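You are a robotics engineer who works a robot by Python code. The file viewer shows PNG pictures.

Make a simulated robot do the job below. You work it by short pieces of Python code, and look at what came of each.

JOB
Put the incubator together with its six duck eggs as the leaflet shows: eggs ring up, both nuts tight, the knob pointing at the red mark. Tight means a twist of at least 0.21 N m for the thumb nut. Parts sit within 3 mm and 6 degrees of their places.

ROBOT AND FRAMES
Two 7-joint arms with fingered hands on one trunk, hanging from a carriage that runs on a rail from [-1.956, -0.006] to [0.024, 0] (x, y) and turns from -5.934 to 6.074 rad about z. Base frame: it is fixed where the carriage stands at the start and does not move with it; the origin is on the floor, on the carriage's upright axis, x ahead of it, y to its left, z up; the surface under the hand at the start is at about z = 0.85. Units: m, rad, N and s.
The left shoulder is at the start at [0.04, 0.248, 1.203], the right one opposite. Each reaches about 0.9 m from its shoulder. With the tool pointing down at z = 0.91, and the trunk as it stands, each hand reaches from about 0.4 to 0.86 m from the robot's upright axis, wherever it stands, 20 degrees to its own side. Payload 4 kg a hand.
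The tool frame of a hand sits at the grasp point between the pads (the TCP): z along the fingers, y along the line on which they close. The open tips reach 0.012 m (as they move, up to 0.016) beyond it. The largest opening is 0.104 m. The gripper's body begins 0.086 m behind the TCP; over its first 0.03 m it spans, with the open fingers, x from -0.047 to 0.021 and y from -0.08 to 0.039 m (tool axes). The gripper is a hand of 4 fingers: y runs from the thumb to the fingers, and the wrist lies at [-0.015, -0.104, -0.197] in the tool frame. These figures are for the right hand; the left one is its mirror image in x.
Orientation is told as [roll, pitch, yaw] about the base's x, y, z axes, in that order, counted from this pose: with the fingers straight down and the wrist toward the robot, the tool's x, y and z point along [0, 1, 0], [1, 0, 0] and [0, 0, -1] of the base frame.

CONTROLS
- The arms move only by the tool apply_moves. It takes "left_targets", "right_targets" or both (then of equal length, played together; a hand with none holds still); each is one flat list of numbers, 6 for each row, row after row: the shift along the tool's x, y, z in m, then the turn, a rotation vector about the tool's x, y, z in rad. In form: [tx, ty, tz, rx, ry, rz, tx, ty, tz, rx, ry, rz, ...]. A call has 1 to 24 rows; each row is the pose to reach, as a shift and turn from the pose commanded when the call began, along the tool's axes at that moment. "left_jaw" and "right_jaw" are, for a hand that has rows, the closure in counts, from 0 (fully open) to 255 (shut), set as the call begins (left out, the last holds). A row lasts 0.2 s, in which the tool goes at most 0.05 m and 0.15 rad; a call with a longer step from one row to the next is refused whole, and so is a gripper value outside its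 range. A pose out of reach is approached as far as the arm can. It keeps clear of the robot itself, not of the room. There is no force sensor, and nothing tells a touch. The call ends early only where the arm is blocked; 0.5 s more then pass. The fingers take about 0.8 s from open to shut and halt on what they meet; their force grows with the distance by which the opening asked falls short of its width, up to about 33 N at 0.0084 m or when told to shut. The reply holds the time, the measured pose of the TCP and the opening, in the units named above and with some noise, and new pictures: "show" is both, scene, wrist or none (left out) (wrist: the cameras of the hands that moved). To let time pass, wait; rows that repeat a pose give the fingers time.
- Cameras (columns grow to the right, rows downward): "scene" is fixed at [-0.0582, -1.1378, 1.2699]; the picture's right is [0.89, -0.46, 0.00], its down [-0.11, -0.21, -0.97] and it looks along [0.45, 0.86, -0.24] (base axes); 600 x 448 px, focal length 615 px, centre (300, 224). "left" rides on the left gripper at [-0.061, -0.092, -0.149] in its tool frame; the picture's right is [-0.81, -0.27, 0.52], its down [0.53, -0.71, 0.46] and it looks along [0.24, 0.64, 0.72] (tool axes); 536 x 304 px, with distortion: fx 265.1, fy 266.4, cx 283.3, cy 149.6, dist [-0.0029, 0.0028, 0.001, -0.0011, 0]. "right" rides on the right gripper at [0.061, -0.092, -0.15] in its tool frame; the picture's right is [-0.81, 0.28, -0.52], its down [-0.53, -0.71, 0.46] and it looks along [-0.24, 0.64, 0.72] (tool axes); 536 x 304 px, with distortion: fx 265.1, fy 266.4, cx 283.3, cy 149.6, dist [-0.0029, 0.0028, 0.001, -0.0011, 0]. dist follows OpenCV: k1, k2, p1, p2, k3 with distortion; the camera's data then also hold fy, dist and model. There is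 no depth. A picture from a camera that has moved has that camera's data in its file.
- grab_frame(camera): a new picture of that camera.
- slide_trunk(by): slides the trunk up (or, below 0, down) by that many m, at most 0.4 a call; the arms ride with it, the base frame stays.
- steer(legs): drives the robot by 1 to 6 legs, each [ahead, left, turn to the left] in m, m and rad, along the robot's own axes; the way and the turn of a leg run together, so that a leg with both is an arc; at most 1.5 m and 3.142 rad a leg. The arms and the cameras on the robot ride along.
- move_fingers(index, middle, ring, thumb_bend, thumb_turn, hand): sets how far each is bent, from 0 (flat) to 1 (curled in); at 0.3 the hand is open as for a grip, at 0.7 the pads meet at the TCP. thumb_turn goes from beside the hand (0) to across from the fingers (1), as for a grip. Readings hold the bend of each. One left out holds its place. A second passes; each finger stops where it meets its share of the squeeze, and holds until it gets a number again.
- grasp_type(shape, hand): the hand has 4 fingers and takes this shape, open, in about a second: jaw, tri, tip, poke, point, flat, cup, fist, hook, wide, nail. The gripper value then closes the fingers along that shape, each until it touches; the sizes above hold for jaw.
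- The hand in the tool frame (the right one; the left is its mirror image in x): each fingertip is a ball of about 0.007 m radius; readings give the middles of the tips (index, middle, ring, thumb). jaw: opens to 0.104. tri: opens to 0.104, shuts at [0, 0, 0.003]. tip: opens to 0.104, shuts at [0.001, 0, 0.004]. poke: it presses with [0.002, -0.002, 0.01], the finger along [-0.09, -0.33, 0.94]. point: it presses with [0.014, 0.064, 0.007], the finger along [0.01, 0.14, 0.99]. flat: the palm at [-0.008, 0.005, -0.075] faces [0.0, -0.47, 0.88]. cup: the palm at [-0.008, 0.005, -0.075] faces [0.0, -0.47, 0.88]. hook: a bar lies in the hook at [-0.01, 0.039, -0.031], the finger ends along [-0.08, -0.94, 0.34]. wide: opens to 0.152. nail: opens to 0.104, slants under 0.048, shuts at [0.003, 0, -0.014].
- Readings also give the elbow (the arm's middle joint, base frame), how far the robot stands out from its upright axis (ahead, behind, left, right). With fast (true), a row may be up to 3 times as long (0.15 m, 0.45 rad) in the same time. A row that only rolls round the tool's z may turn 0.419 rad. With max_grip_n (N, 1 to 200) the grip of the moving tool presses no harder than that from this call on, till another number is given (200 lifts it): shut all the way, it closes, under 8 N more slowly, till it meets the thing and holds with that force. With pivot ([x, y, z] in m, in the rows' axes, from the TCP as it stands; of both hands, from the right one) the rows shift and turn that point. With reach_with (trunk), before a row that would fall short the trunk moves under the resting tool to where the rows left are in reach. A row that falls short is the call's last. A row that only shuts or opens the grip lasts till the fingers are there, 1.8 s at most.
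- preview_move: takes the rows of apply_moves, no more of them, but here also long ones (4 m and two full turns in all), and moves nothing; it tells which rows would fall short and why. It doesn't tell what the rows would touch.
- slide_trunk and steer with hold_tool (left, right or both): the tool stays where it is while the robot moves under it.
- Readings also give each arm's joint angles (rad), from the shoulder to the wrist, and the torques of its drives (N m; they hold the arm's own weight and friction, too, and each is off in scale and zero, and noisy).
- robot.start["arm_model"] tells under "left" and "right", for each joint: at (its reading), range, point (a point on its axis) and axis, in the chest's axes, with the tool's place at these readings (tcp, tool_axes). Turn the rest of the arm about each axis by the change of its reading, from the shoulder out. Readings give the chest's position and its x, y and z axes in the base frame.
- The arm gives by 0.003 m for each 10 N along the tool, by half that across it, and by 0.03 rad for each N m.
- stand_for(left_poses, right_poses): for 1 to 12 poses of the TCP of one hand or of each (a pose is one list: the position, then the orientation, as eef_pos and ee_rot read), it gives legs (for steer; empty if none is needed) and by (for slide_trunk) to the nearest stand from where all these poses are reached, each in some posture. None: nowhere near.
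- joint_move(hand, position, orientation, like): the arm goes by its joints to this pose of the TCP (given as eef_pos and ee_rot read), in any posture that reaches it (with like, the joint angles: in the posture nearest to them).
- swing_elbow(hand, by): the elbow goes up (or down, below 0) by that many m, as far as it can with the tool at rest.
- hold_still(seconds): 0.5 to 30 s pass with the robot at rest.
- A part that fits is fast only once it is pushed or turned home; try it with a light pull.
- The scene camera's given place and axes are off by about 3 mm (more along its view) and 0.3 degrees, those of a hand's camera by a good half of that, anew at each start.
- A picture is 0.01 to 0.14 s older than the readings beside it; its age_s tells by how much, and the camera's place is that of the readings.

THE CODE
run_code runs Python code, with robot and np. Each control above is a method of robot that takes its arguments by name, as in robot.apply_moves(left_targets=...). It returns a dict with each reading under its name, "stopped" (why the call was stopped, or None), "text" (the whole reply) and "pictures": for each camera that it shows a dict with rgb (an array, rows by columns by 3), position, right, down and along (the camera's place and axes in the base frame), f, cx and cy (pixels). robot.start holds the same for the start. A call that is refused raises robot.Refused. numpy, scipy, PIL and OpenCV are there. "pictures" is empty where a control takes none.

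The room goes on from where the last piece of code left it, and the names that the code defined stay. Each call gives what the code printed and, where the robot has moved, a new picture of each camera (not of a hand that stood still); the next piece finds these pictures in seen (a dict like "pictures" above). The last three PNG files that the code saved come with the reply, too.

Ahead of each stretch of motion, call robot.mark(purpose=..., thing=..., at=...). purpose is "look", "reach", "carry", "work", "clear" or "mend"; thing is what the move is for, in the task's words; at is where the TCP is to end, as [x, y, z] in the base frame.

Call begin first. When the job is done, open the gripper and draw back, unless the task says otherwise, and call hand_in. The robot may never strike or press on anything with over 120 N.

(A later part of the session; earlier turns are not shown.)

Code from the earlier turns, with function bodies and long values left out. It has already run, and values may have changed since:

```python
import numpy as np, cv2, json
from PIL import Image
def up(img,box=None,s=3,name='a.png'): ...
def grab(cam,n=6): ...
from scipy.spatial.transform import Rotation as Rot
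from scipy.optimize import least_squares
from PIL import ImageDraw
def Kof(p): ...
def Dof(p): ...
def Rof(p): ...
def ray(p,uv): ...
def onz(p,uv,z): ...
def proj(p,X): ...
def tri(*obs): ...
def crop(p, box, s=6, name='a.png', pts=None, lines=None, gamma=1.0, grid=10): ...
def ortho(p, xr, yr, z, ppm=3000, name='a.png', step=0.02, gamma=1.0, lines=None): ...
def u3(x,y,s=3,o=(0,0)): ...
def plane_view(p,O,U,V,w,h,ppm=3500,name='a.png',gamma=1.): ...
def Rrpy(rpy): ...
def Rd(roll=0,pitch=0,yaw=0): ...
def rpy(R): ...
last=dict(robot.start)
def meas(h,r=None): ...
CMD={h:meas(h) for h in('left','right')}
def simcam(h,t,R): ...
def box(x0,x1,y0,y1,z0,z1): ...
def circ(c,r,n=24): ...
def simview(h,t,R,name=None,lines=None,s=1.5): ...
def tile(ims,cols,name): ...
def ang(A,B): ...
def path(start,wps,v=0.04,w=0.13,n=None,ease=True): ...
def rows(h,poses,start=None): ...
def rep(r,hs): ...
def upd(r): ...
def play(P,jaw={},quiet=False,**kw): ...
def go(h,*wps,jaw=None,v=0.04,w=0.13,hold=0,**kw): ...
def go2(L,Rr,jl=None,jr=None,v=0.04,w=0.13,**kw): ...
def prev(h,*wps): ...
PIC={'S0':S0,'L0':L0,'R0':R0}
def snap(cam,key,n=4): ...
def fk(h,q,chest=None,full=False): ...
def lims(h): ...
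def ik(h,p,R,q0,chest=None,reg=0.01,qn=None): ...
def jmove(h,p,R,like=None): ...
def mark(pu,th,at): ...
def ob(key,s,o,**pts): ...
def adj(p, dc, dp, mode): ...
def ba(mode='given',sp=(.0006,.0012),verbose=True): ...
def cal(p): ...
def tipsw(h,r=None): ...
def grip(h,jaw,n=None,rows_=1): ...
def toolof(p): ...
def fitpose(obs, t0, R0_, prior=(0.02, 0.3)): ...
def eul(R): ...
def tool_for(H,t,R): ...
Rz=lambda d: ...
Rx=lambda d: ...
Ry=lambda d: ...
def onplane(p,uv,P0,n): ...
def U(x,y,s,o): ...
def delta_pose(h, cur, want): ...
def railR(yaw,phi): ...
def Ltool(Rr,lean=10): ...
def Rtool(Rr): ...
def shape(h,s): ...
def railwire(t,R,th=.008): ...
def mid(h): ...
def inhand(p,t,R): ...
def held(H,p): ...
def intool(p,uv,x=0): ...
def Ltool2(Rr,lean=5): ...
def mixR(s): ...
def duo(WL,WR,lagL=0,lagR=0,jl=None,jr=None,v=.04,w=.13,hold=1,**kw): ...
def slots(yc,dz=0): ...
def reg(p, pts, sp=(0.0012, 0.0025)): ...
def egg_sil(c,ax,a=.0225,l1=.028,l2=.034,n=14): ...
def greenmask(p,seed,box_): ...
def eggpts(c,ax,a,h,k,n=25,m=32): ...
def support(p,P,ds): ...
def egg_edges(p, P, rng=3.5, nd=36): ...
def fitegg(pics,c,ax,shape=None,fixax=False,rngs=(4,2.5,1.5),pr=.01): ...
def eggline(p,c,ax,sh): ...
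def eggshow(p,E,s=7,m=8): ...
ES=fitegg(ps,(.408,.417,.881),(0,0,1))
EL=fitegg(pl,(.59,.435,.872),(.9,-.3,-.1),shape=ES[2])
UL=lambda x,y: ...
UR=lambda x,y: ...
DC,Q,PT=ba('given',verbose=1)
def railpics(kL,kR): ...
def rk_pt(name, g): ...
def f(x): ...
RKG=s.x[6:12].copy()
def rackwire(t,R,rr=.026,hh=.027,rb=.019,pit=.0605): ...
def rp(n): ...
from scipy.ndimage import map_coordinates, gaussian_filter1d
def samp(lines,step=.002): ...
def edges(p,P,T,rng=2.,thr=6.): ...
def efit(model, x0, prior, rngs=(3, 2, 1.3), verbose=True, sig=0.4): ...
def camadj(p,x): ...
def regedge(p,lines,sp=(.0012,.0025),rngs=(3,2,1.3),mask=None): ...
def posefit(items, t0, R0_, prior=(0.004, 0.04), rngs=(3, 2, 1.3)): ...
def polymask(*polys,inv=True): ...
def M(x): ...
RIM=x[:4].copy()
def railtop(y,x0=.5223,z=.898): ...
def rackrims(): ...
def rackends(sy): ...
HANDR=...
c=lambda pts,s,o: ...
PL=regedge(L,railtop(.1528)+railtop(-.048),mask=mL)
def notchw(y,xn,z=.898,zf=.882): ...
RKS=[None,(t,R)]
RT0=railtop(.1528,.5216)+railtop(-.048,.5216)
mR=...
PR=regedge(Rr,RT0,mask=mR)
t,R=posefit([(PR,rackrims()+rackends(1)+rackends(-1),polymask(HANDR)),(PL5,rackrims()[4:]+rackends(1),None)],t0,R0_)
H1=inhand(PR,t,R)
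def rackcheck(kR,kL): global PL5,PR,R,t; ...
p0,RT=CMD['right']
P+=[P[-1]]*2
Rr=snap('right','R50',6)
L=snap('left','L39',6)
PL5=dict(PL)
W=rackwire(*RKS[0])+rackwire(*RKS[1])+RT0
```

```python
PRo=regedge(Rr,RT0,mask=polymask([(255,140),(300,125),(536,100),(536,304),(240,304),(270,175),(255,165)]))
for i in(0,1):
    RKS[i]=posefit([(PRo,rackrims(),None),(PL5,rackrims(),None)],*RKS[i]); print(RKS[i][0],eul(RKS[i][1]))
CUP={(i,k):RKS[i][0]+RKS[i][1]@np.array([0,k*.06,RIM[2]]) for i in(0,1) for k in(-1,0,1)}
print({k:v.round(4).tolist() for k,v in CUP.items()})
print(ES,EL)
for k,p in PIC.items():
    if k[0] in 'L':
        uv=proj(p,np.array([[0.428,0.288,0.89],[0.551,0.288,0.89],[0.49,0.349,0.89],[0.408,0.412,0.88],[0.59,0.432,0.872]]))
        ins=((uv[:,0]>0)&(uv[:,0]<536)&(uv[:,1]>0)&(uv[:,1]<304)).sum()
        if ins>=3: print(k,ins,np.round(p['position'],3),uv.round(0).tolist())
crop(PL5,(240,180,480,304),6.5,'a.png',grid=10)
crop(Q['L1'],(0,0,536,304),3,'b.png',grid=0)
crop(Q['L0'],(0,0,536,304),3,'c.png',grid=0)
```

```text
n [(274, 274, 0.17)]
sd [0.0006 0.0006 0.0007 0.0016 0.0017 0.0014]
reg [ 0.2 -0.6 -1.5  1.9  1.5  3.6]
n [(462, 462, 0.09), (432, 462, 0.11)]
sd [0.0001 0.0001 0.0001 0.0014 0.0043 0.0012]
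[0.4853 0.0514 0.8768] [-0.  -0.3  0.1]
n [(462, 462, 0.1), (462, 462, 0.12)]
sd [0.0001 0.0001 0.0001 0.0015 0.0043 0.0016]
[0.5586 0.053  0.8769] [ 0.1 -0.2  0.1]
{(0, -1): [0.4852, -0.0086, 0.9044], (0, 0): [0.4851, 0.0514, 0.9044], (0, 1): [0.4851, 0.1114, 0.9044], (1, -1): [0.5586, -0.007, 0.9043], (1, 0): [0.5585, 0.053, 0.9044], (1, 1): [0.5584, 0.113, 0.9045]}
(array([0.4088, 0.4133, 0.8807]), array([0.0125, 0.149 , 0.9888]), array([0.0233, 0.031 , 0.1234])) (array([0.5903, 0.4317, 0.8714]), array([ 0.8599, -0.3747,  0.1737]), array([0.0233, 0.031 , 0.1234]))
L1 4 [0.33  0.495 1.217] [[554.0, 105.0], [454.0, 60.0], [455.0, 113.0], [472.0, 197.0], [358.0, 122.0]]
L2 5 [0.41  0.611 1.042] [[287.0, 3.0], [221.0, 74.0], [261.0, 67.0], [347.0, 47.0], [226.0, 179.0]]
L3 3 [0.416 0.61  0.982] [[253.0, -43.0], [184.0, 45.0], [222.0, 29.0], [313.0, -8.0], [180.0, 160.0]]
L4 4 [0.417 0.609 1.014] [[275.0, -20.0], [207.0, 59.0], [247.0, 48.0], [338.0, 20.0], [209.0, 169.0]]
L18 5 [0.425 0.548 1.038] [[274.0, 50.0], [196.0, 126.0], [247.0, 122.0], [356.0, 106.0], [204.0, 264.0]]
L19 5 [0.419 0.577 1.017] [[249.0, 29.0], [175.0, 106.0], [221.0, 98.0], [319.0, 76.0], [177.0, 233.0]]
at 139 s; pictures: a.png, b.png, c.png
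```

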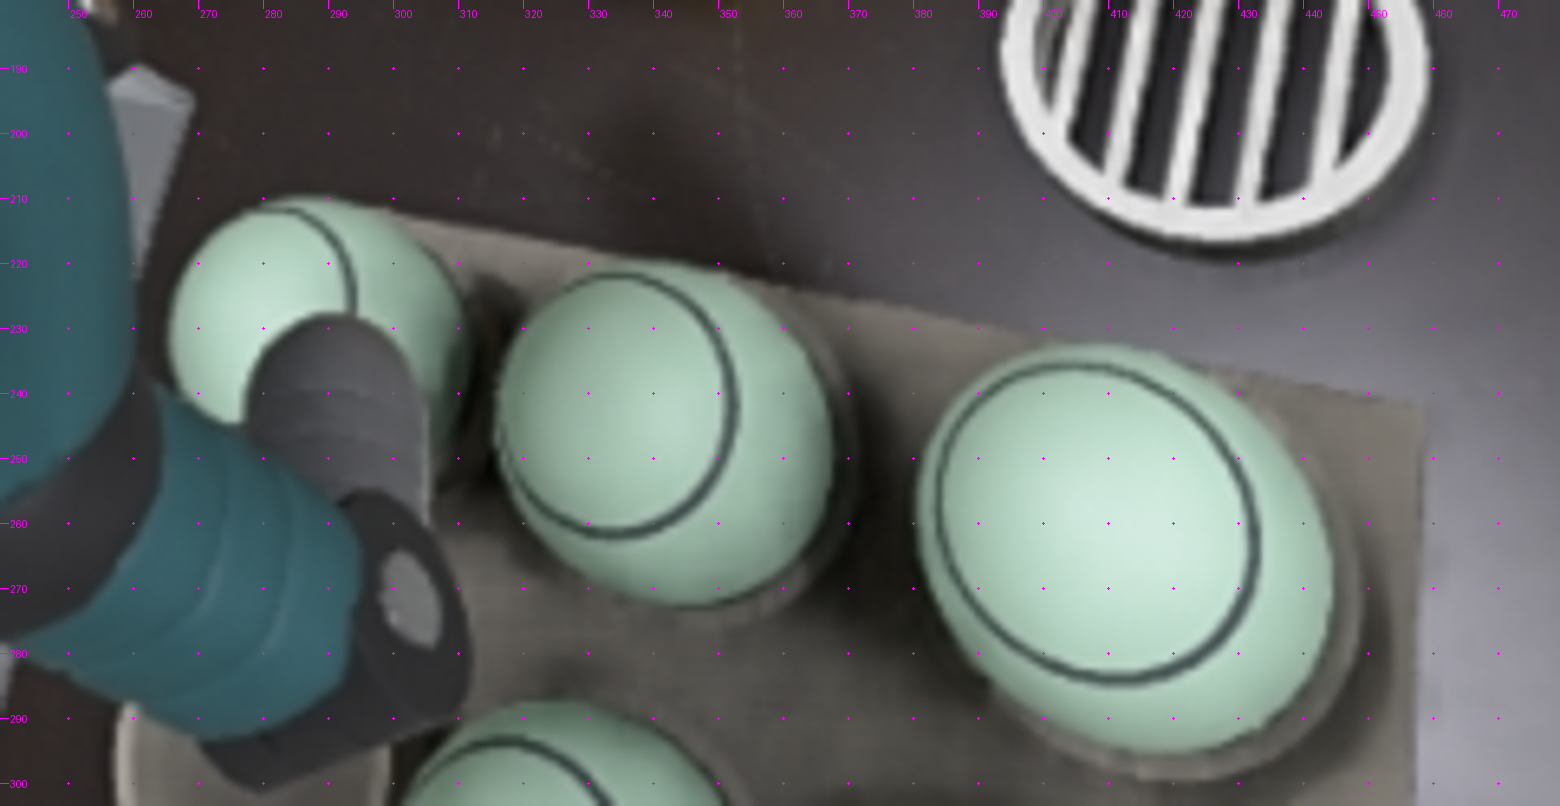

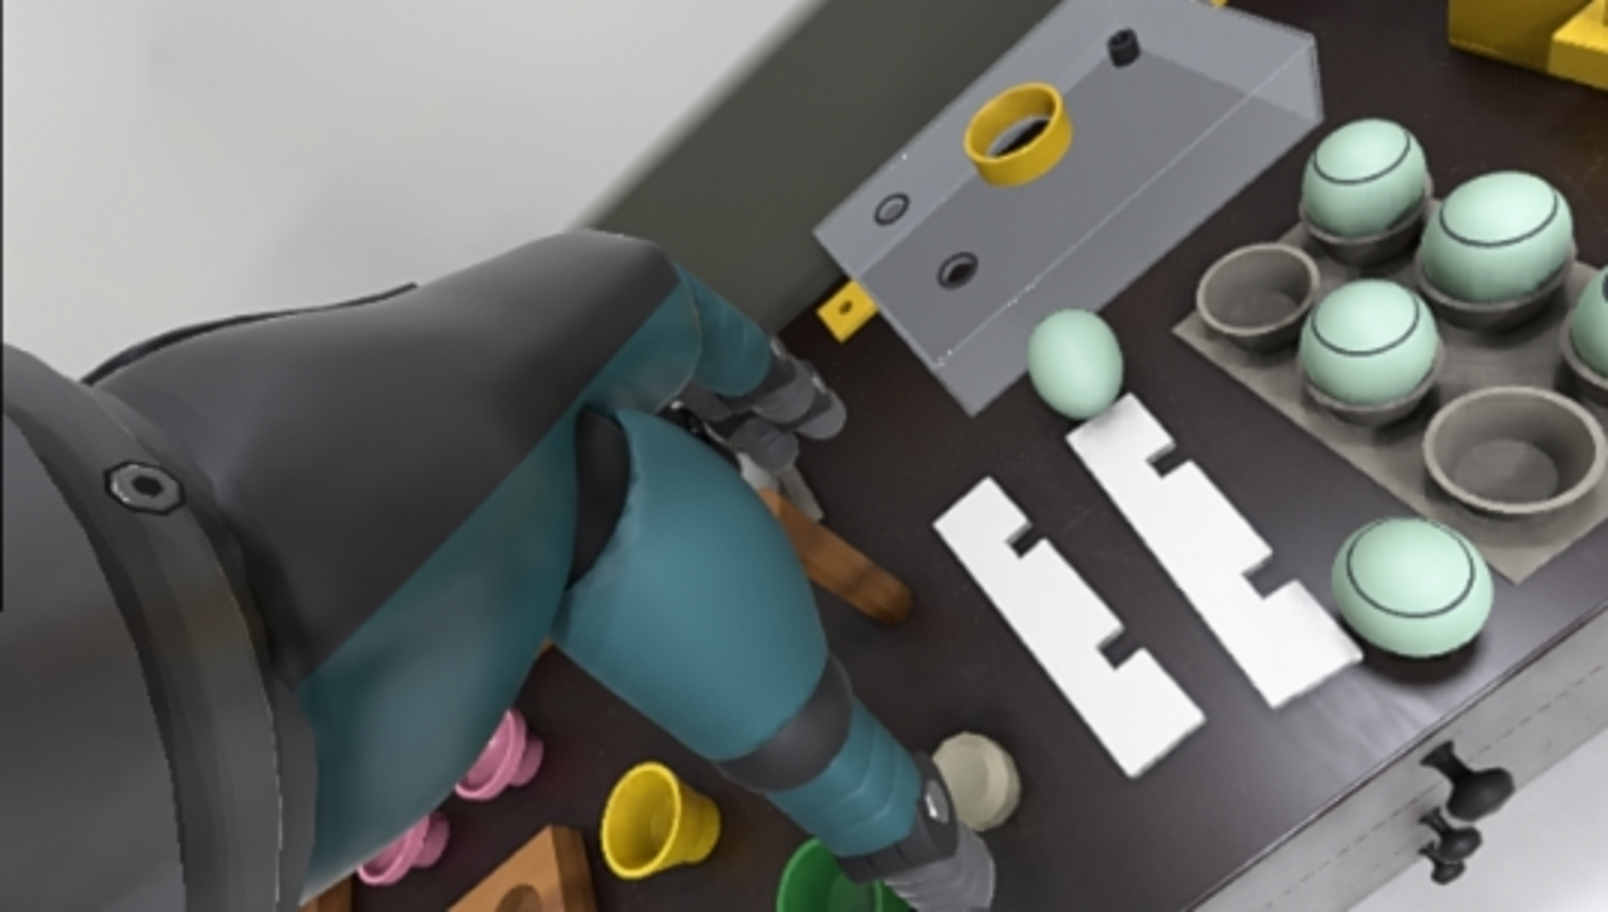

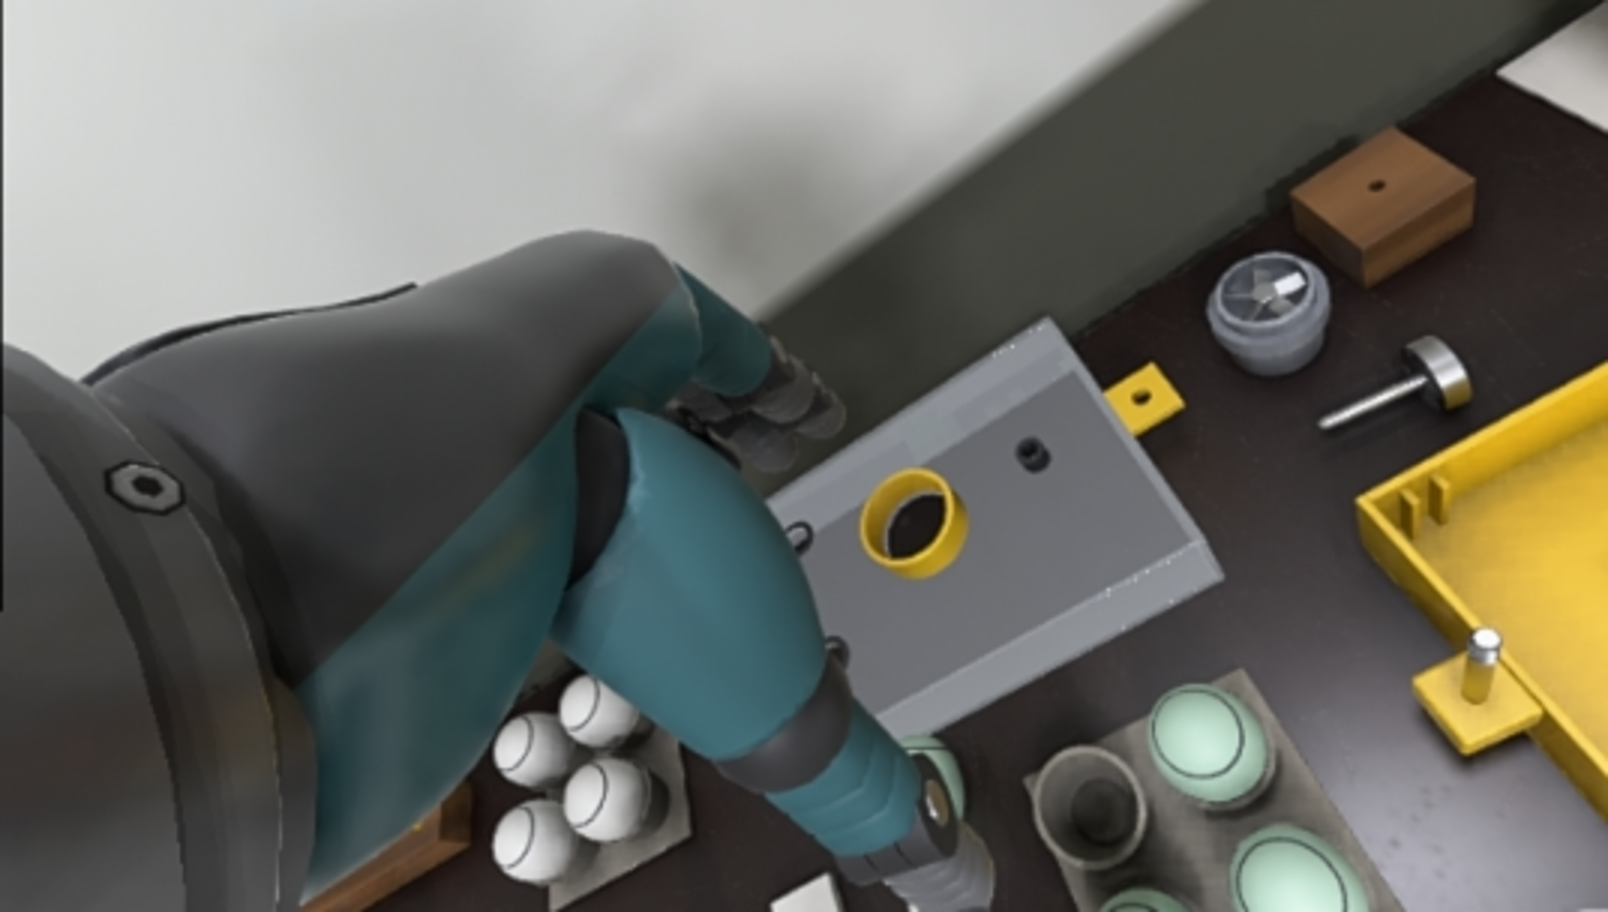

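```python
ESH=np.array([0.0233,0.031,0.1234])
def basis(ax):
    ax=np.array(ax,float)/np.linalg.norm(ax); e1=np.cross(ax,[.3,.5,.8]); e1/=np.linalg.norm(e1); return ax,e1,np.cross(ax,e1)
def ringpts(c,ax,rg,n=48):
    ax,e1,e2=basis(ax); a=np.linspace(0,2*np.pi,n,endpoint=False)[:,None]; rad=np.cos(a)*e1+np.sin(a)*e2
    return np.array(c)+rg[1]*ax+rg[0]*rad,-np.sin(a)*e1+np.cos(a)*e2,rad*.85+ax*.53
def ridge(p,P,T,N,rng,mask=None):
    uv=proj(p,P); t=proj(p,P+T*1e-4)-uv; t/=np.linalg.norm(t,axis=1)[:,None]+1e-12; n=np.c_[-t[:,1],t[:,0]]
    s=np.arange(-rng-3,rng+3.01,.25); img=p['rgb'].astype(float); H,W=img.shape[:2]
    G=uv[:,None,:]+s[None,:,None]*n[:,None,:]
    Y=map_coordinates(img[...,1],[G[...,1],G[...,0]],order=3,mode='nearest'); Gr=map_coordinates(img[...,1]-.5*(img[...,0]+img[...,2]),[G[...,1],G[...,0]],order=1,mode='nearest')
    d=8; sc=np.minimum(np.roll(Y,d,1),np.roll(Y,-d,1))-Y; gr=np.minimum(np.roll(Gr,d+2,1),np.roll(Gr,-d-2,1))
    sc[:,np.abs(s)>rng]=-99; sc[gr<4]=-99; i=sc.argmax(1); k=np.arange(len(P))
    j=np.array([ii-3+np.argmin(Y[kk,ii-3:ii+4]) if 4<ii<len(s)-5 else 5 for kk,ii in zip(k,i)]); a,b,c_=Y[k,j-1],Y[k,j],Y[k,j+1]
    off=s[j]+.25*np.clip(.5*(a-c_)/(a-2*b+c_+1e-9),-.5,.5)
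    v=np.array(p['position'])-P; v/=np.linalg.norm(v,axis=1)[:,None]
    ok=(sc.max(1)>15)&((v*N).sum(1)>.15)&(uv[:,0]>2)&(uv[:,0]<W-2)&(uv[:,1]>2)&(uv[:,1]<H-2)
    if mask is not None: ok&=mask(uv)
    return uv+off[:,None]*n,n,ok
RING=np.array([.0195,.019])
def eggfit(pics,c,ax,free=False,rngs=(4,2.5,1.5),pr=(.006,.3),masks=None,verbose=True,shift=.0008):
    c=np.array(c,float); ax=np.array(ax,float)/np.linalg.norm(ax); n=len(pics); x=np.zeros(11+3*n); masks=masks or [None]*n
    def st(x,i): return c+x[:3]+x[11+3*i:14+3*i],Rot.from_rotvec(x[3:6]).as_matrix()@ax
    prior=np.r_[np.ones(3)*pr[0],np.ones(3)*pr[1],np.array([.002,.002,.05,.002,.003])*(1 if free else 1e-4),[shift]*(3*n)]
    for rng in rngs:
        E=[];Rg=[]
        for i,p in enumerate(pics):
            Pe=eggpts(*st(x,i),*(ESH+x[6:9])); e=egg_edges(p,Pe,rng)
            if masks[i] is not None and len(e):
                uv=proj(p,Pe); k=masks[i](np.array([uv[(uv@d).argmax()] for d,_ in e])); e=[q for q,kk in zip(e,k) if kk]
            E.append(e); Rg.append(ridge(p,*ringpts(*st(x,i),RING+x[9:11]),rng,masks[i]))
        def f(x):
            o=[]
            for i,p in enumerate(pics):
                if len(E[i]): o.append(support(p,eggpts(*st(x,i),*(ESH+x[6:9])),np.array([e[0] for e in E[i]]))-np.array([e[1] for e in E[i]]))
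                g=Rg[i]; o.append(((proj(p,ringpts(*st(x,i),RING+x[9:11])[0])-g[0])*g[1]).sum(1)[g[2]])
            r=np.concatenate(o)/.5; r=np.sign(r)*np.sqrt(np.log1p(r**2)); return np.r_[r,x/prior]
        s=least_squares(f,x,x_scale=np.minimum(prior,np.r_[[.001]*3,[.03]*3,[1]*(5+3*n)])); x=s.x
    C=c+x[:3]; A=Rot.from_rotvec(x[3:6]).as_matrix()@ax
    if verbose: print('egg',C.round(4),'axis',A.round(3),'tilt %.1f'%np.degrees(np.arccos(A[2])),'n',[(len(e),int(g[2].sum())) for e,g in zip(E,Rg)],'rms %.2f'%np.sqrt(np.mean(s.fun[:-len(x)]**2)),(ESH+x[6:9]).round(4) if free else '',(RING+x[9:11]).round(4) if free else '')
    return C,A
def eggview(p,E,s=6,m=8):
    P,T,N=ringpts(*E,RING); L=eggline(p,*E,ESH); uv=proj(p,L[0])
    return crop(p,(*(uv.min(0)-m),*(uv.max(0)+m)),s,None,lines=L+[np.r_[P,P[:1]]],grid=0)
L18=cal(PIC['L18']); L19=cal(PIC['L19'])
g0={'A':(0.428,0.288,0.889),'B':(0.49,0.288,0.889),'C':(0.551,0.288,0.889),'D':(0.49,0.349,0.889)}
EG={}
for k,cc in g0.items():
    pics={'A':[PL5,L18,L19],'B':[PL5,Q['L1'],Q['L0']],'C':[PL5,Q['L1'],Q['L0']],'D':[Q['L1'],L18,L19]}[k]
    EG[k]=eggfit(pics,cc,(0,0,1),free=True)
EG['S']=eggfit([Q['L1'],L18,L19],*ES[:2],free=True)
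tile([eggview(PL5,EG['A']),eggview(PL5,EG['B']),eggview(Q['L1'],EG['B']),eggview(Q['L1'],EG['C']),eggview(Q['L1'],EG['D']),eggview(L18,EG['D']),eggview(L18,EG['S']),eggview(Q['L1'],EG['S'])],4,'a.png')
```

```text
egg [0.4259 0.2868 0.8872] axis [-0.002 -0.003  1.   ] tilt 0.2 n [(26, 48), (13, 22), (7, 19)] rms 0.53 [0.0235 0.0311 0.0998] [0.0174 0.0224]
egg [0.4893 0.2869 0.8847] axis [-0.006 -0.001  1.   ] tilt 0.4 n [(25, 32), (30, 27), (18, 28)] rms 0.55 [0.0234 0.0321 0.1018] [0.0174 0.0236]
egg [0.5516 0.287  0.8864] axis [-0.006 -0.002  1.   ] tilt 0.3 n [(18, 10), (36, 24), (36, 38)] rms 0.60 [0.0235 0.0304 0.0812] [0.0174 0.0217]
egg [0.4853 0.3523 0.8912] axis [ 0.082 -0.082  0.993] tilt 6.7 n [(29, 28), (8, 11), (5, 9)] rms 0.70 [0.0226 0.0319 0.0434] [0.0171 0.0178]
egg [0.408  0.4139 0.8835] axis [ 0.002 -0.005  1.   ] tilt 0.3 n [(36, 33), (28, 25), (29, 24)] rms 0.46 [0.0233 0.0309 0.0874] [0.0171 0.0223]
at 139 s; pictures: none, as the robot has not moved
```

```python
ESH=np.array([0.0234,0.031,0.092]); RING=np.array([.0173,.0224])
for k,cc in g0.items():
    pics={'A':[PL5,L18,L19],'B':[PL5,Q['L1'],Q['L0']],'C':[PL5,Q['L1'],Q['L0']],'D':[Q['L1'],L18,L19,PL5]}[k]
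    EG[k]=eggfit(pics,np.array(cc)+(0,0,-.003),(0,0,1))
EG['S']=eggfit([Q['L1'],L18,L19],*EG['S'])
EG['L']=eggfit([Q['L1'],L18,L19,cal(PIC['L2'])],*EL[:2])
tile([eggview(PL5,EG['A']),eggview(PL5,EG['B']),eggview(Q['L1'],EG['B']),eggview(Q['L1'],EG['C']),eggview(Q['L1'],EG['D']),eggview(L18,EG['D']),eggview(L18,EG['S']),eggview(Q['L1'],EG['S']),eggview(Q['L1'],EG['L']),eggview(L18,EG['L']),eggview(L19,EG['L']),eggview(cal(PIC['L2']),EG['L'])],4,'egg.png')
im=Image.open('egg.png'); print(im.size); im.thumbnail((1900,1900)); im.save('a.png')
crop(L18,(0,0,536,304),3,'b.png',grid=0)
```

```text
egg [0.426  0.2868 0.8874] axis [-0.006  0.003  1.   ] tilt 0.4 n [(28, 48), (15, 22), (4, 19)] rms 0.53  
egg [0.4889 0.2872 0.8862] axis [ 0.004 -0.005  1.   ] tilt 0.4 n [(24, 31), (32, 27), (18, 28)] rms 0.57  
egg [0.551  0.2872 0.8868] axis [-0.008 -0.002  1.   ] tilt 0.5 n [(18, 10), (33, 24), (36, 38)] rms 0.56  
egg [0.4878 0.3495 0.8872] axis [ 0.003 -0.01   1.   ] tilt 0.6 n [(28, 26), (3, 9), (4, 9), (10, 11)] rms 0.70  
egg [0.4081 0.4136 0.8828] axis [ 0.002 -0.011  1.   ] tilt 0.6 n [(36, 33), (28, 25), (29, 24)] rms 0.51  
egg [0.5879 0.4309 0.8734] axis [ 0.909 -0.4    0.118] tilt 83.3 n [(36, 0), (20, 0), (4, 0), (3, 0)] rms 0.51  
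(2064, 1584)
at 139 s; pictures: a.png, b.png
```

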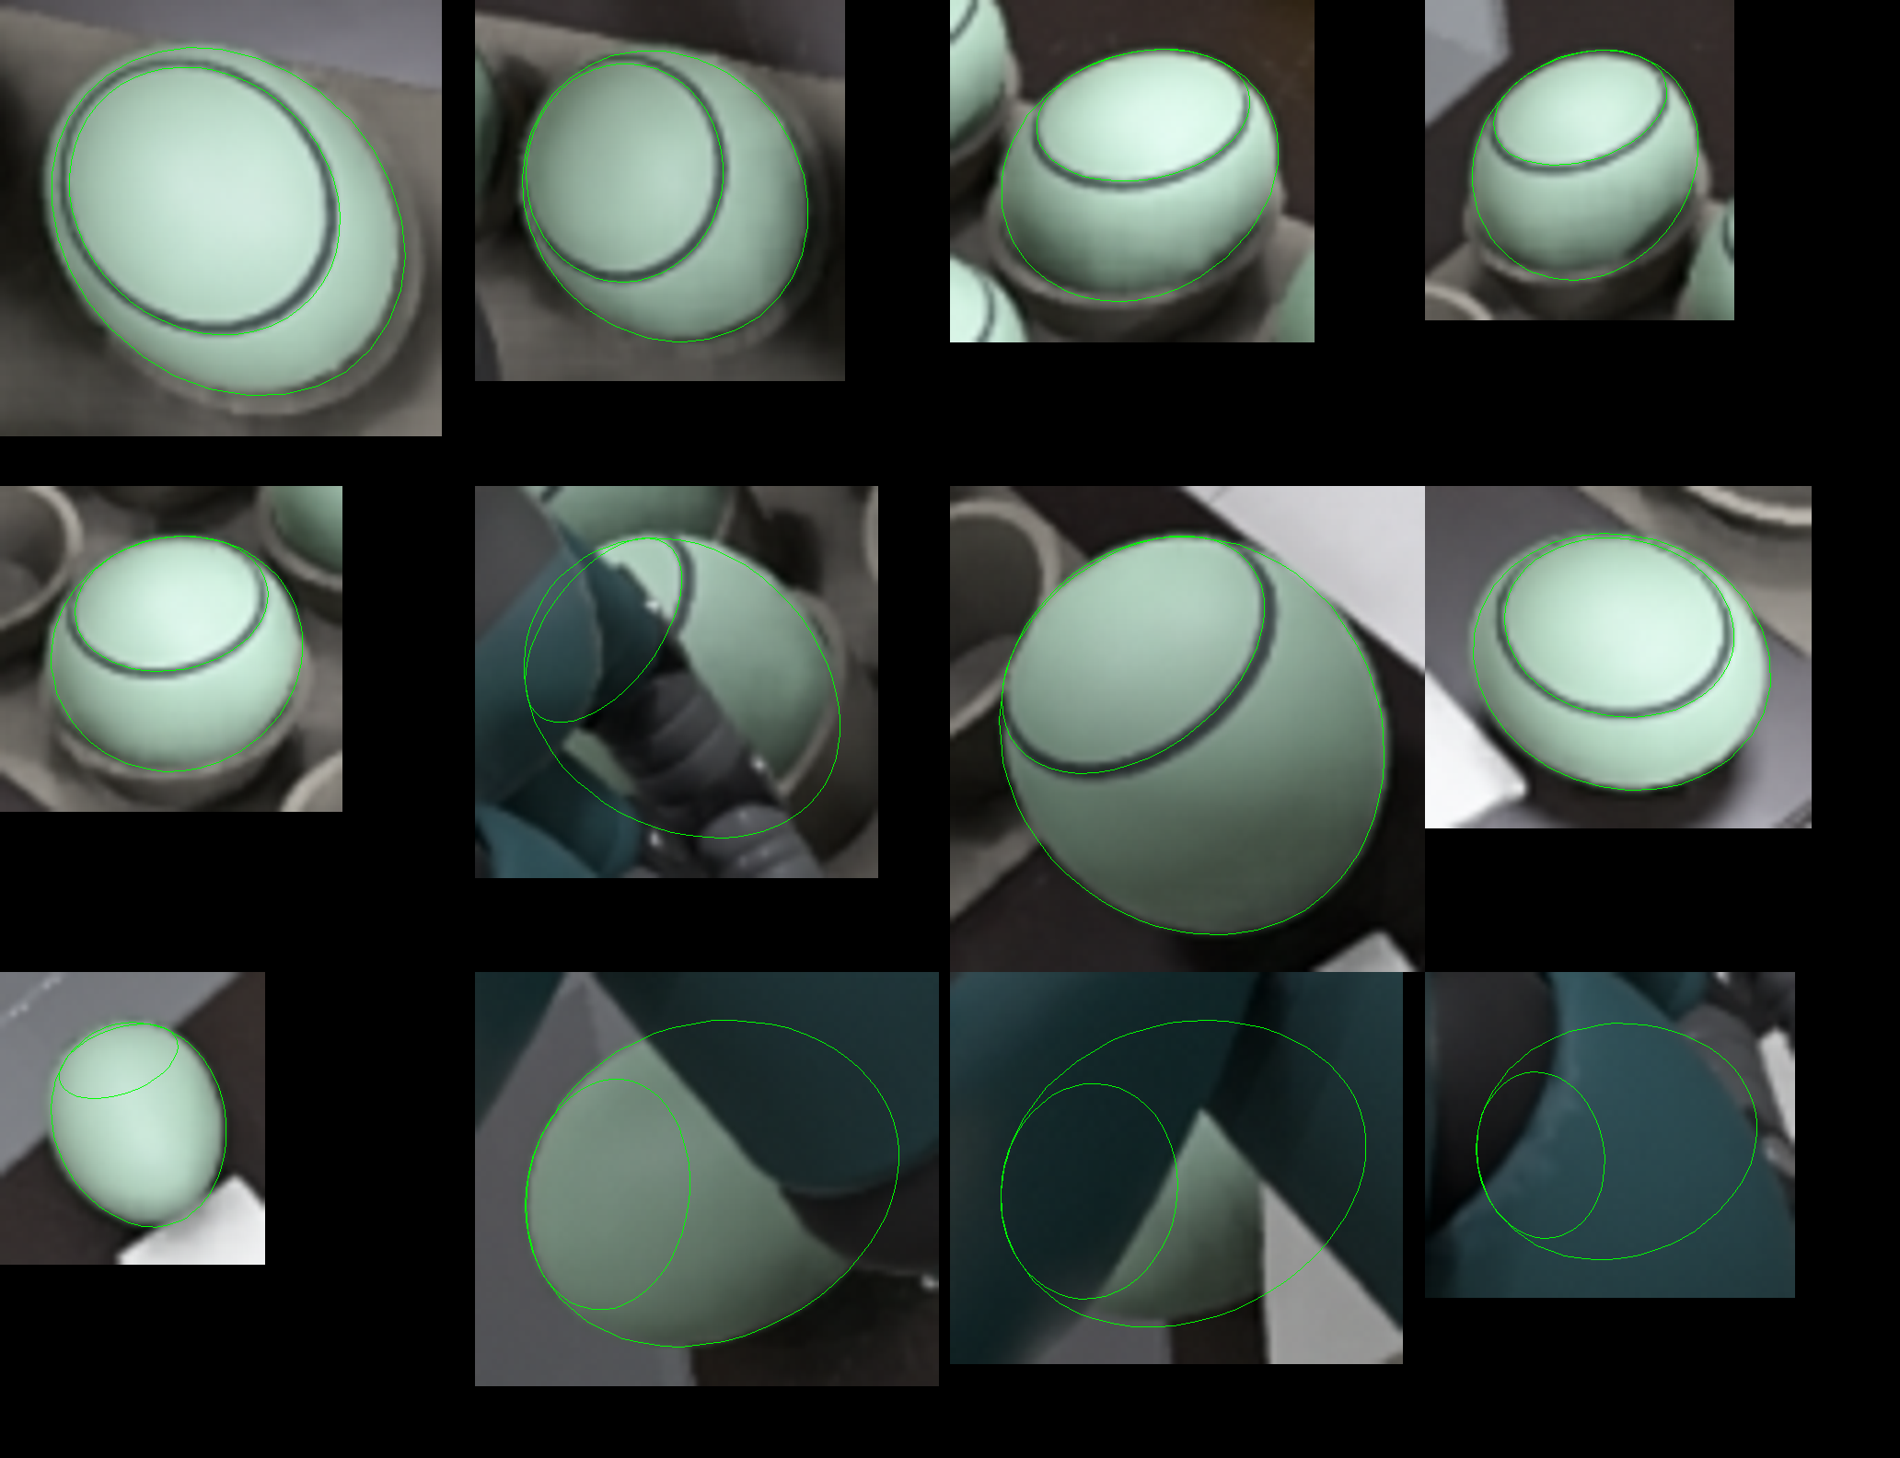

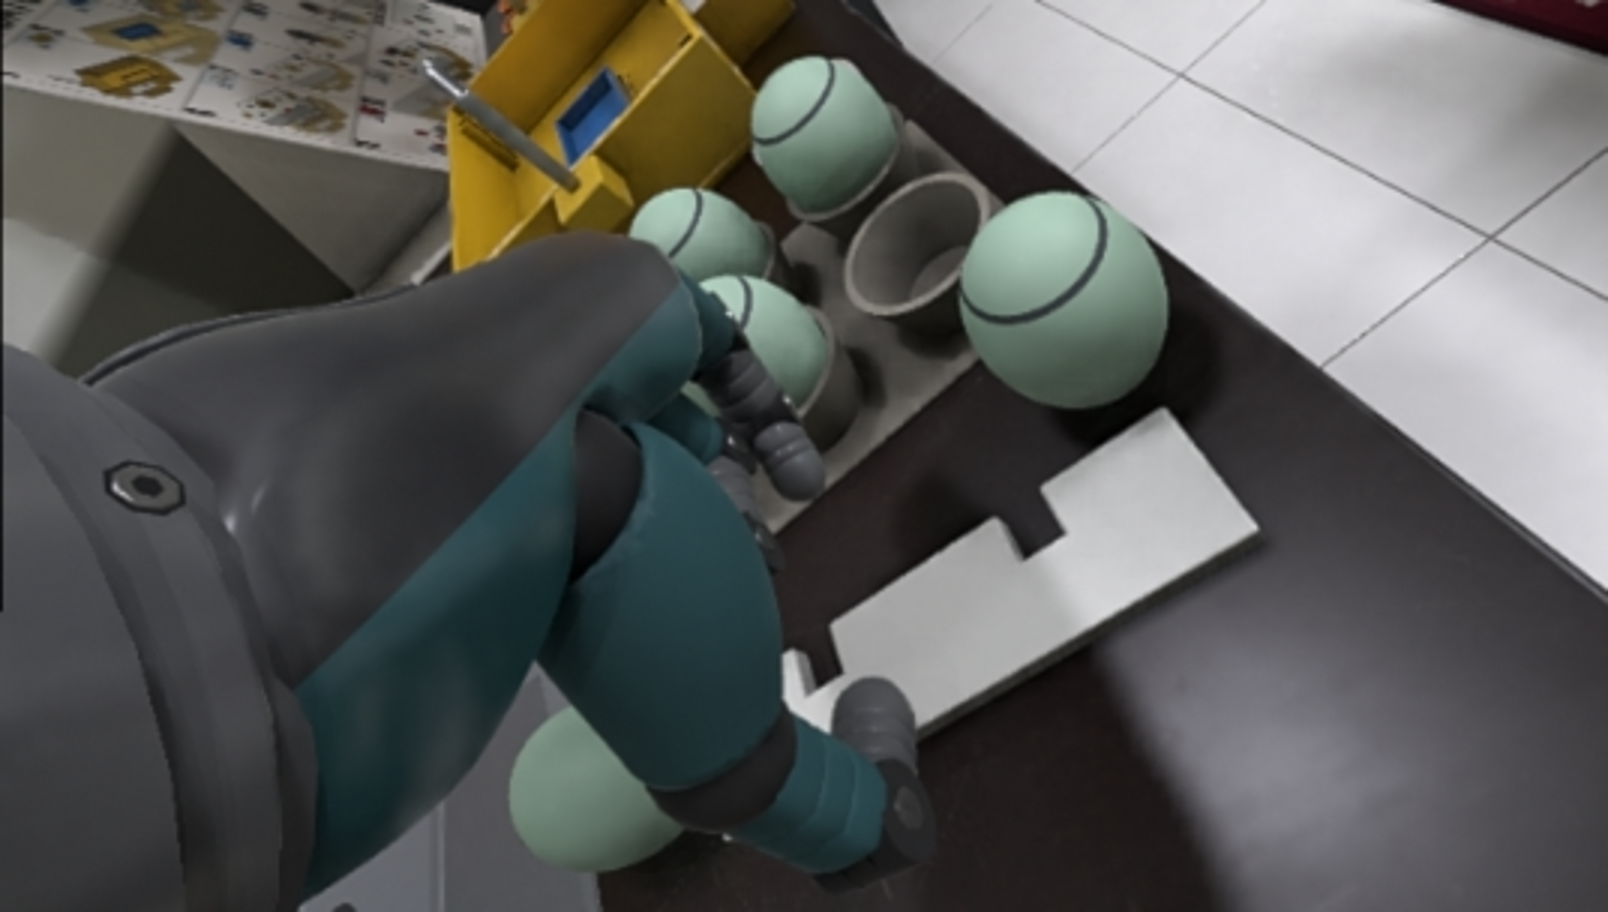

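```python
ims=[];keys=[]
for k,p in PIC.items():
    if 'cam' not in p: continue
    P=cal(p); c0=np.array([0.588,0.431,0.875]); uv=proj(P,c0); H,W=p['rgb'].shape[:2]
    if not(0<uv[0]<W and 0<uv[1]<H): continue
    rad=np.linalg.norm(proj(P,c0+np.array(P['right'])*.024)-uv)
    x0,y0=int(uv[0]-rad*.7),int(uv[1]-rad*.7); pa=p['rgb'][max(y0,0):int(uv[1]+rad*.7)+1,max(x0,0):int(uv[0]+rad*.7)+1].astype(float)
    F=(pa[...,1]-.5*(pa[...,0]+pa[...,2]))/(pa[...,1]+30)*150; fr=((F>8)&(pa[...,1]>pa[...,2]+6)&(pa[...,1]>pa[...,0]+6)).mean()
    if fr>.25:
        m=rad*2; im=crop(P,(uv[0]-m,uv[1]-m,uv[0]+m,uv[1]+m),300/(2*m),None,grid=0,gamma=.8); ImageDraw.Draw(im).text((3,3),k+' '+str(np.round(p['position'],2)),fill=(255,255,0)); ims.append(im); keys.append(k)
print(keys)
tile(ims[:30],6,'a.png')
```

```text
['S0', 'L1', 'S4', 'S5', 'S6', 'R10', 'R11', 'R12', 'S8', 'S9', 'L18', 'L19', 'R27', 'R30', 'R31', 'R32', 'R33', 'R34', 'R35', 'R36']
at 139 s; pictures: a.png
```

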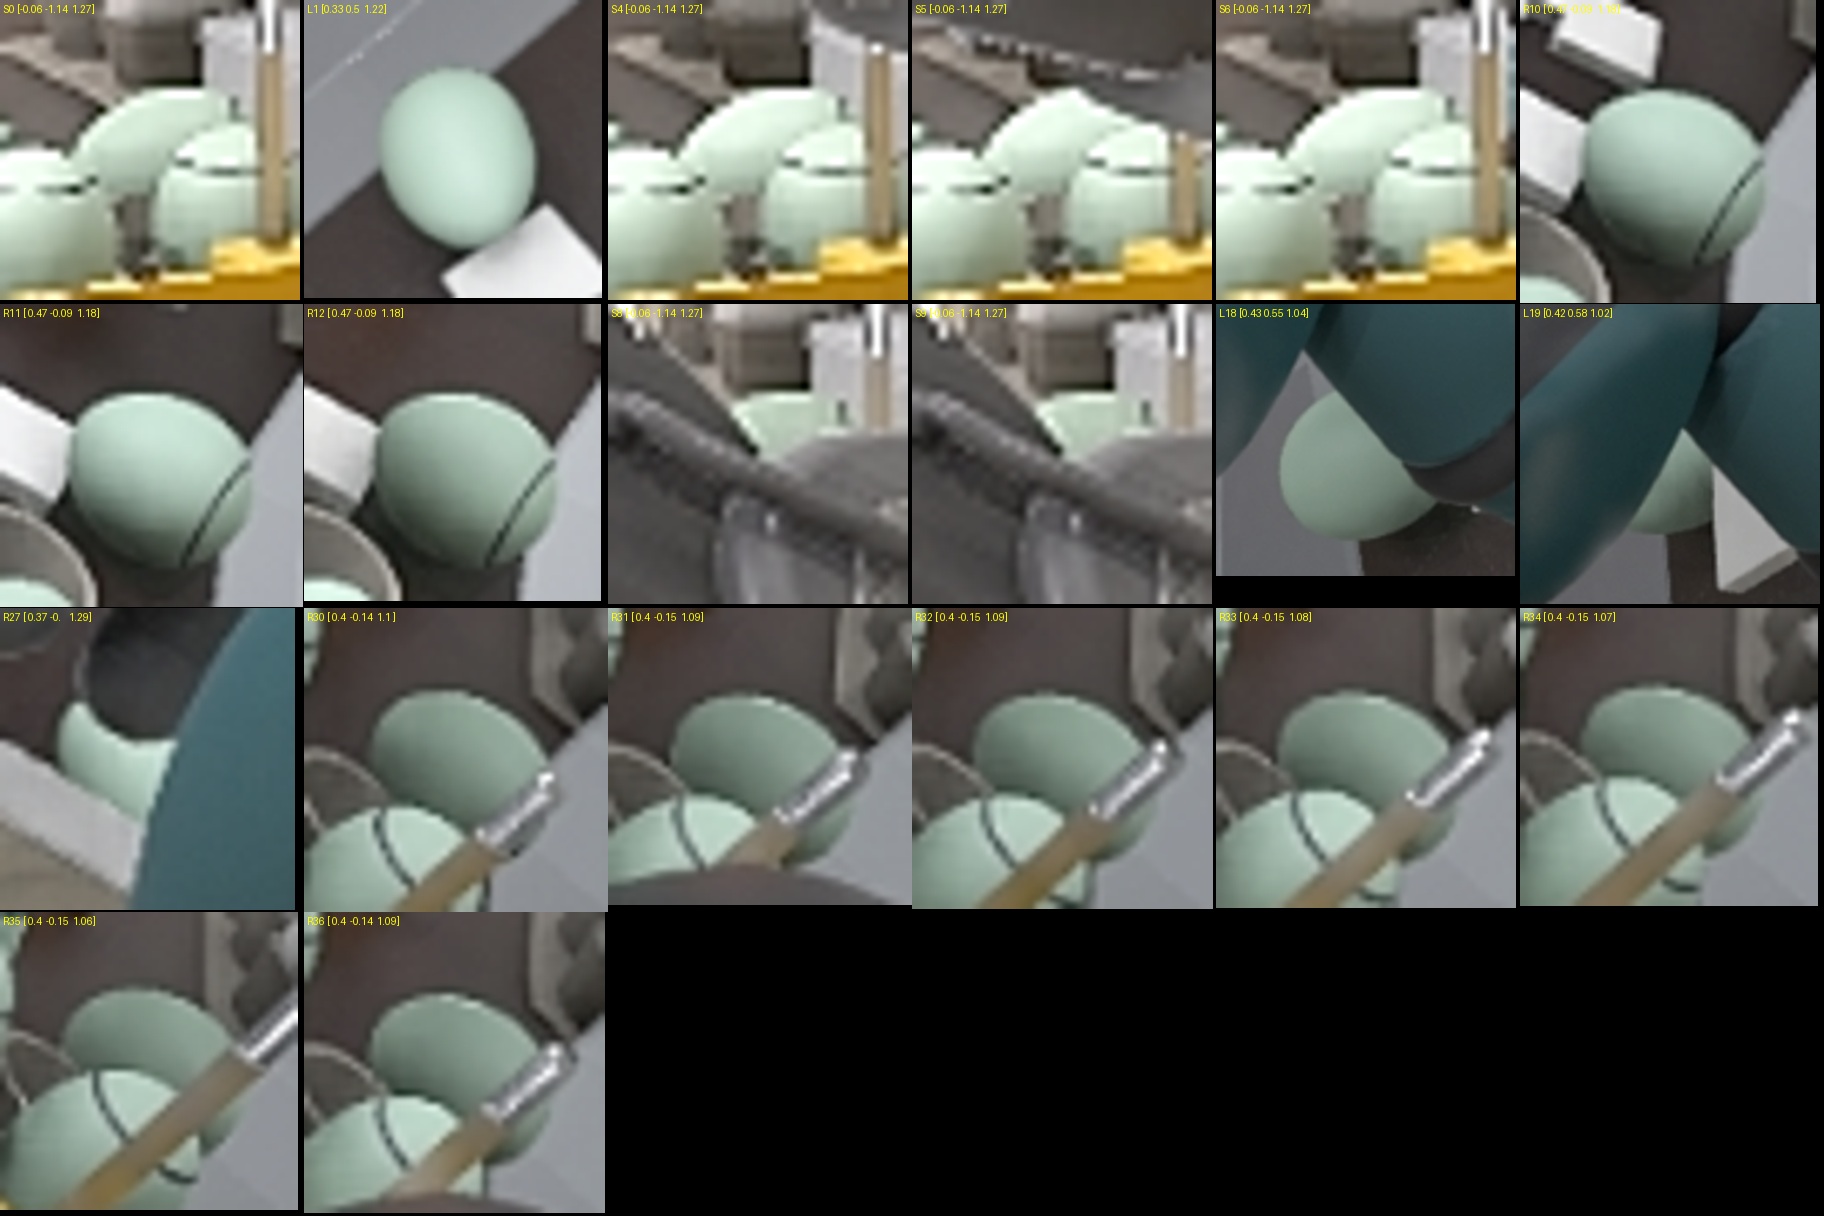

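```python
R10=cal(PIC['R10']); R11=cal(PIC['R11'])
for a0 in[(0.8,-0.5,-0.25),(0.6,-0.7,-0.3),(0.9,-0.3,-0.4)]:
    E=eggfit([Q['L1'],L18,R10,R11],(0.588,0.431,0.875),a0,rngs=(4,3,2,1.5),shift=.0015)
EG['L']=E
tile([eggview(p,E,10) for p in(Q['L1'],R10,R11,cal(PIC['R30']))],4,'a.png')
```

```text
egg [0.5894 0.4297 0.8723] axis [ 0.931 -0.356  0.084] tilt 85.2 n [(36, 0), (20, 0), (31, 18), (32, 20)] rms 0.59  
egg [0.5895 0.4297 0.8722] axis [ 0.93  -0.358  0.087] tilt 85.0 n [(36, 0), (20, 0), (31, 18), (32, 20)] rms 0.60  
egg [0.5894 0.4297 0.8724] axis [ 0.931 -0.355  0.084] tilt 85.2 n [(36, 0), (20, 0), (31, 18), (32, 20)] rms 0.57
at 139 s; pictures: a.png
```

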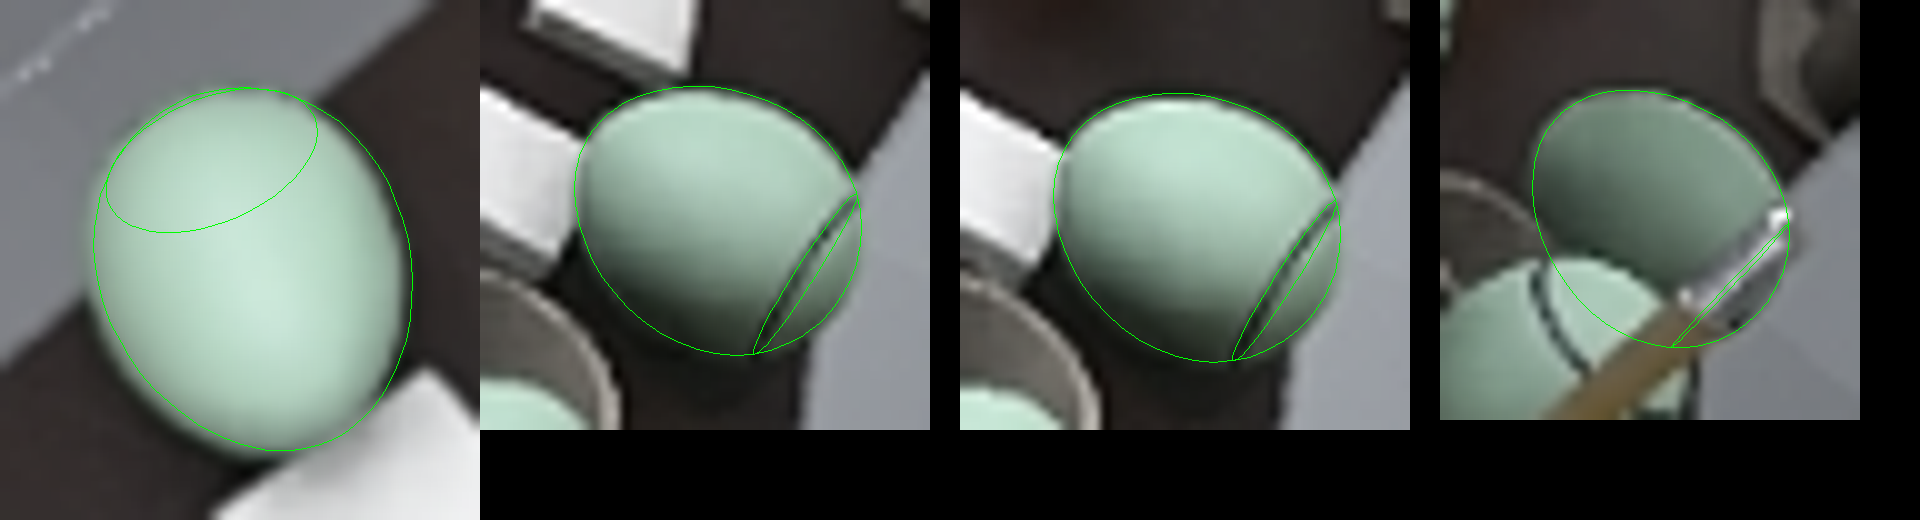

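```python
def Rty(a): return Rot.from_euler('y',a,degrees=True).as_matrix()
def follow(h,poses,q0,chest=None):
    q=np.array(q0); out=[]
    for p,R in poses:
        q,e,a=ik(h,np.array(p),R,q,chest); out.append((q,e,a))
    return out
ql=np.array(last['left_joint angles'])
cL,aL=EG['L']; psi=np.degrees(np.arctan2(aL[1],aL[0]))-90; print('psi',psi)
for al in(0,10,20,30,40):
    Rp=Rd(0,0,psi)@Rty(-al); 
    P=path(CMD['left'],[(cL+(0,0,.1),Rp),(cL,Rp)],v=.05,w=.2); o=follow('left',P,ql); q,e,a=o[-1]
    T,Qq,pts,ax=fk('left',q,full=True)
    print('alpha',al,'z',Rp[:,2].round(2),'err',round(e,4),round(a,3),q.round(2),'elbow',pts[3].round(2),'wrist',pts[5].round(2))
    beta=np.degrees(np.arccos(-Rp[:,2]@aL))
    for key in[(0,1),(0,-1)]:
        for ps in(-110,-90,-60,-30):
            Rq=Rd(0,0,ps)@Rty(beta); tp=CUP[key]+(0,0,.015)
            P=path((cL,Rp),[(cL+(0,0,.14),Rp),(tp+(0,0,.1),Rq),(tp,Rq)],v=.05,w=.2); o2=follow('left',P,q); q2,e,a=o2[-1]
            T,Qq,pts,ax=fk('left',q2,full=True)
            if al in(20,): print('   ',key,ps,'beta %.0f'%beta,'z',Rq[:,2].round(2),'err',round(max(x[1] for x in o2),4),round(max(x[2] for x in o2),3),q2.round(2),'elbow',pts[3].round(2),'wrist',pts[5].round(2))
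```

```text
psi -110.88934396542808
alpha 0 z [ 0.  0. -1.] err 0.0 0.0 [ 1.18  0.59 -0.81  0.43  1.49 -1.86 -2.14] elbow [0.31 0.41 1.12] wrist [0.64 0.52 1.07]
alpha 10 z [-0.16  0.06 -0.98] err 0.0092 0.05 [ 1.33  0.47 -1.27  0.18  1.76 -1.86 -2.16] elbow [0.34 0.37 1.14] wrist [0.65 0.5  1.07]
alpha 20 z [-0.32  0.12 -0.94] err 0.0216 0.115 [ 1.43  0.43 -2.31  0.18  2.66 -1.84 -2.12] elbow [0.34 0.36 1.14] wrist [0.66 0.48 1.07]
    (0, 1) -110 beta 65 z [ 0.85 -0.31 -0.42] err 0.0198 0.104 [ 1.26  1.19 -1.82  2.17  2.03  0.03 -2.16] elbow [0.18 0.54 1.15] wrist [0.36 0.27 1.02]
    (0, 1) -90 beta 65 z [ 0.91  0.   -0.42] err 0.0197 0.104 [ 1.24  1.11 -1.86  2.3  -0.38 -0.57  0.33] elbow [0.2  0.53 1.14] wrist [0.31 0.22 1.02]
    (0, 1) -60 beta 65 z [ 0.79  0.45 -0.42] err 0.0198 0.104 [ 1.65  0.59 -2.29  2.29 -0.11 -1.45  0.8 ] elbow [0.32 0.41 1.21] wrist [0.28 0.12 1.02]
    (0, 1) -30 beta 65 z [ 0.45  0.79 -0.42] err 0.0197 0.103 [ 1.86  0.06 -2.38  2.05  0.65 -1.73  1.28] elbow [0.36 0.25 1.28] wrist [0.31 0.01 1.02]
    (0, -1) -110 beta 65 z [ 0.85 -0.31 -0.42] err 0.0197 0.103 [ 1.82  0.57 -2.43  2.12  2.35  0.57 -2.03] elbow [0.32 0.41 1.25] wrist [0.36 0.15 1.02]
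    (0, -1) -90 beta 65 z [ 0.91  0.   -0.42] err 0.0197 0.103 [ 1.3   0.69 -1.9   2.19 -0.25 -0.87  0.34] elbow [0.3  0.43 1.12] wrist [0.31 0.1  1.02]
    (0, -1) -60 beta 65 z [ 0.79  0.45 -0.42] err 0.0197 0.103 [ 1.72  0.11 -2.25  2.07  0.2  -1.54  0.95] elbow [0.36 0.26 1.23] wrist [ 0.28 -0.    1.02]
    (0, -1) -30 beta 65 z [ 0.45  0.79 -0.42] err 0.0197 0.103 [ 1.96 -0.38 -2.38  1.74  1.02 -1.58  1.32] elbow [0.32 0.11 1.3 ] wrist [ 0.31 -0.11  1.02]
alpha 30 z [-0.47  0.18 -0.87] err 0.0349 0.182 [ 1.44  0.38 -2.49  0.18  2.78 -1.88 -2.05] elbow [0.34 0.35 1.14] wrist [0.67 0.47 1.07]
alpha 40 z [-0.6   0.23 -0.77] err 0.0489 0.249 [ 1.43  0.36 -2.49  0.18  2.71 -1.93 -1.97] elbow [0.34 0.35 1.14] wrist [0.67 0.45 1.06]
at 139 s; pictures: none, as the robot has not moved
```

```python
cC=EG['C'][0]; RE=Rd(0,0,-45)
mark('reach','duck egg',cC+(0,0,.0075))
shape('left','tri')
r=go('left',(cC+(-.01,0,.085),RE),(cC+(0,0,.052),RE),jaw=120,hold=2)
print(tipsw('left').round(4))
L=snap('left','L40',3); P=cal(L)
HANDL=[(536-u,v) for u,v in HANDR]
E=eggfit([P],*EG['C'],pr=(np.array([.004,.004,.0005]),.02),shift=1e-5,masks=[polymask([(0,100),(200,70),(250,110),(280,170),(240,190),(200,130)][::1])])
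crop(P,(150,60,536,304),4,'a.png',grid=0,lines=sum([eggline(P,*EG[k],ESH) for k in 'ABCD'],[]))
```

```text
left tri 0.0945 [[-0.0083, 0.0581, 0.0034], [0.0095, 0.055, 0.0035], [0.0249, -0.007, -0.056], [-0.0017, -0.0577, 0.0016]] [0.32, 0.33, 0.95, 0.35, 0.97]
left t=142.0 pos [0.5504 0.2873 0.9393] rpy [ -0.1   0.  -45.1] err mm [-0.6  0.1  0.5] deg [-0.   0.  -0.1] w 0.0558 q [0.65, 1.02, -0.59, 1.8, 1.36, -1.16, -0.3]
[[0.5688 0.2578 0.9355]
 [0.5807 0.2693 0.9365]
 [0.5632 0.3099 0.9953]
 [0.5247 0.313  0.9363]]
egg [0.5501 0.2874 0.8869] axis [-0.001 -0.01   1.   ] tilt 0.6 n [(30, 28)] rms 0.60
at 142 s; pictures: scene, left, a.png
```

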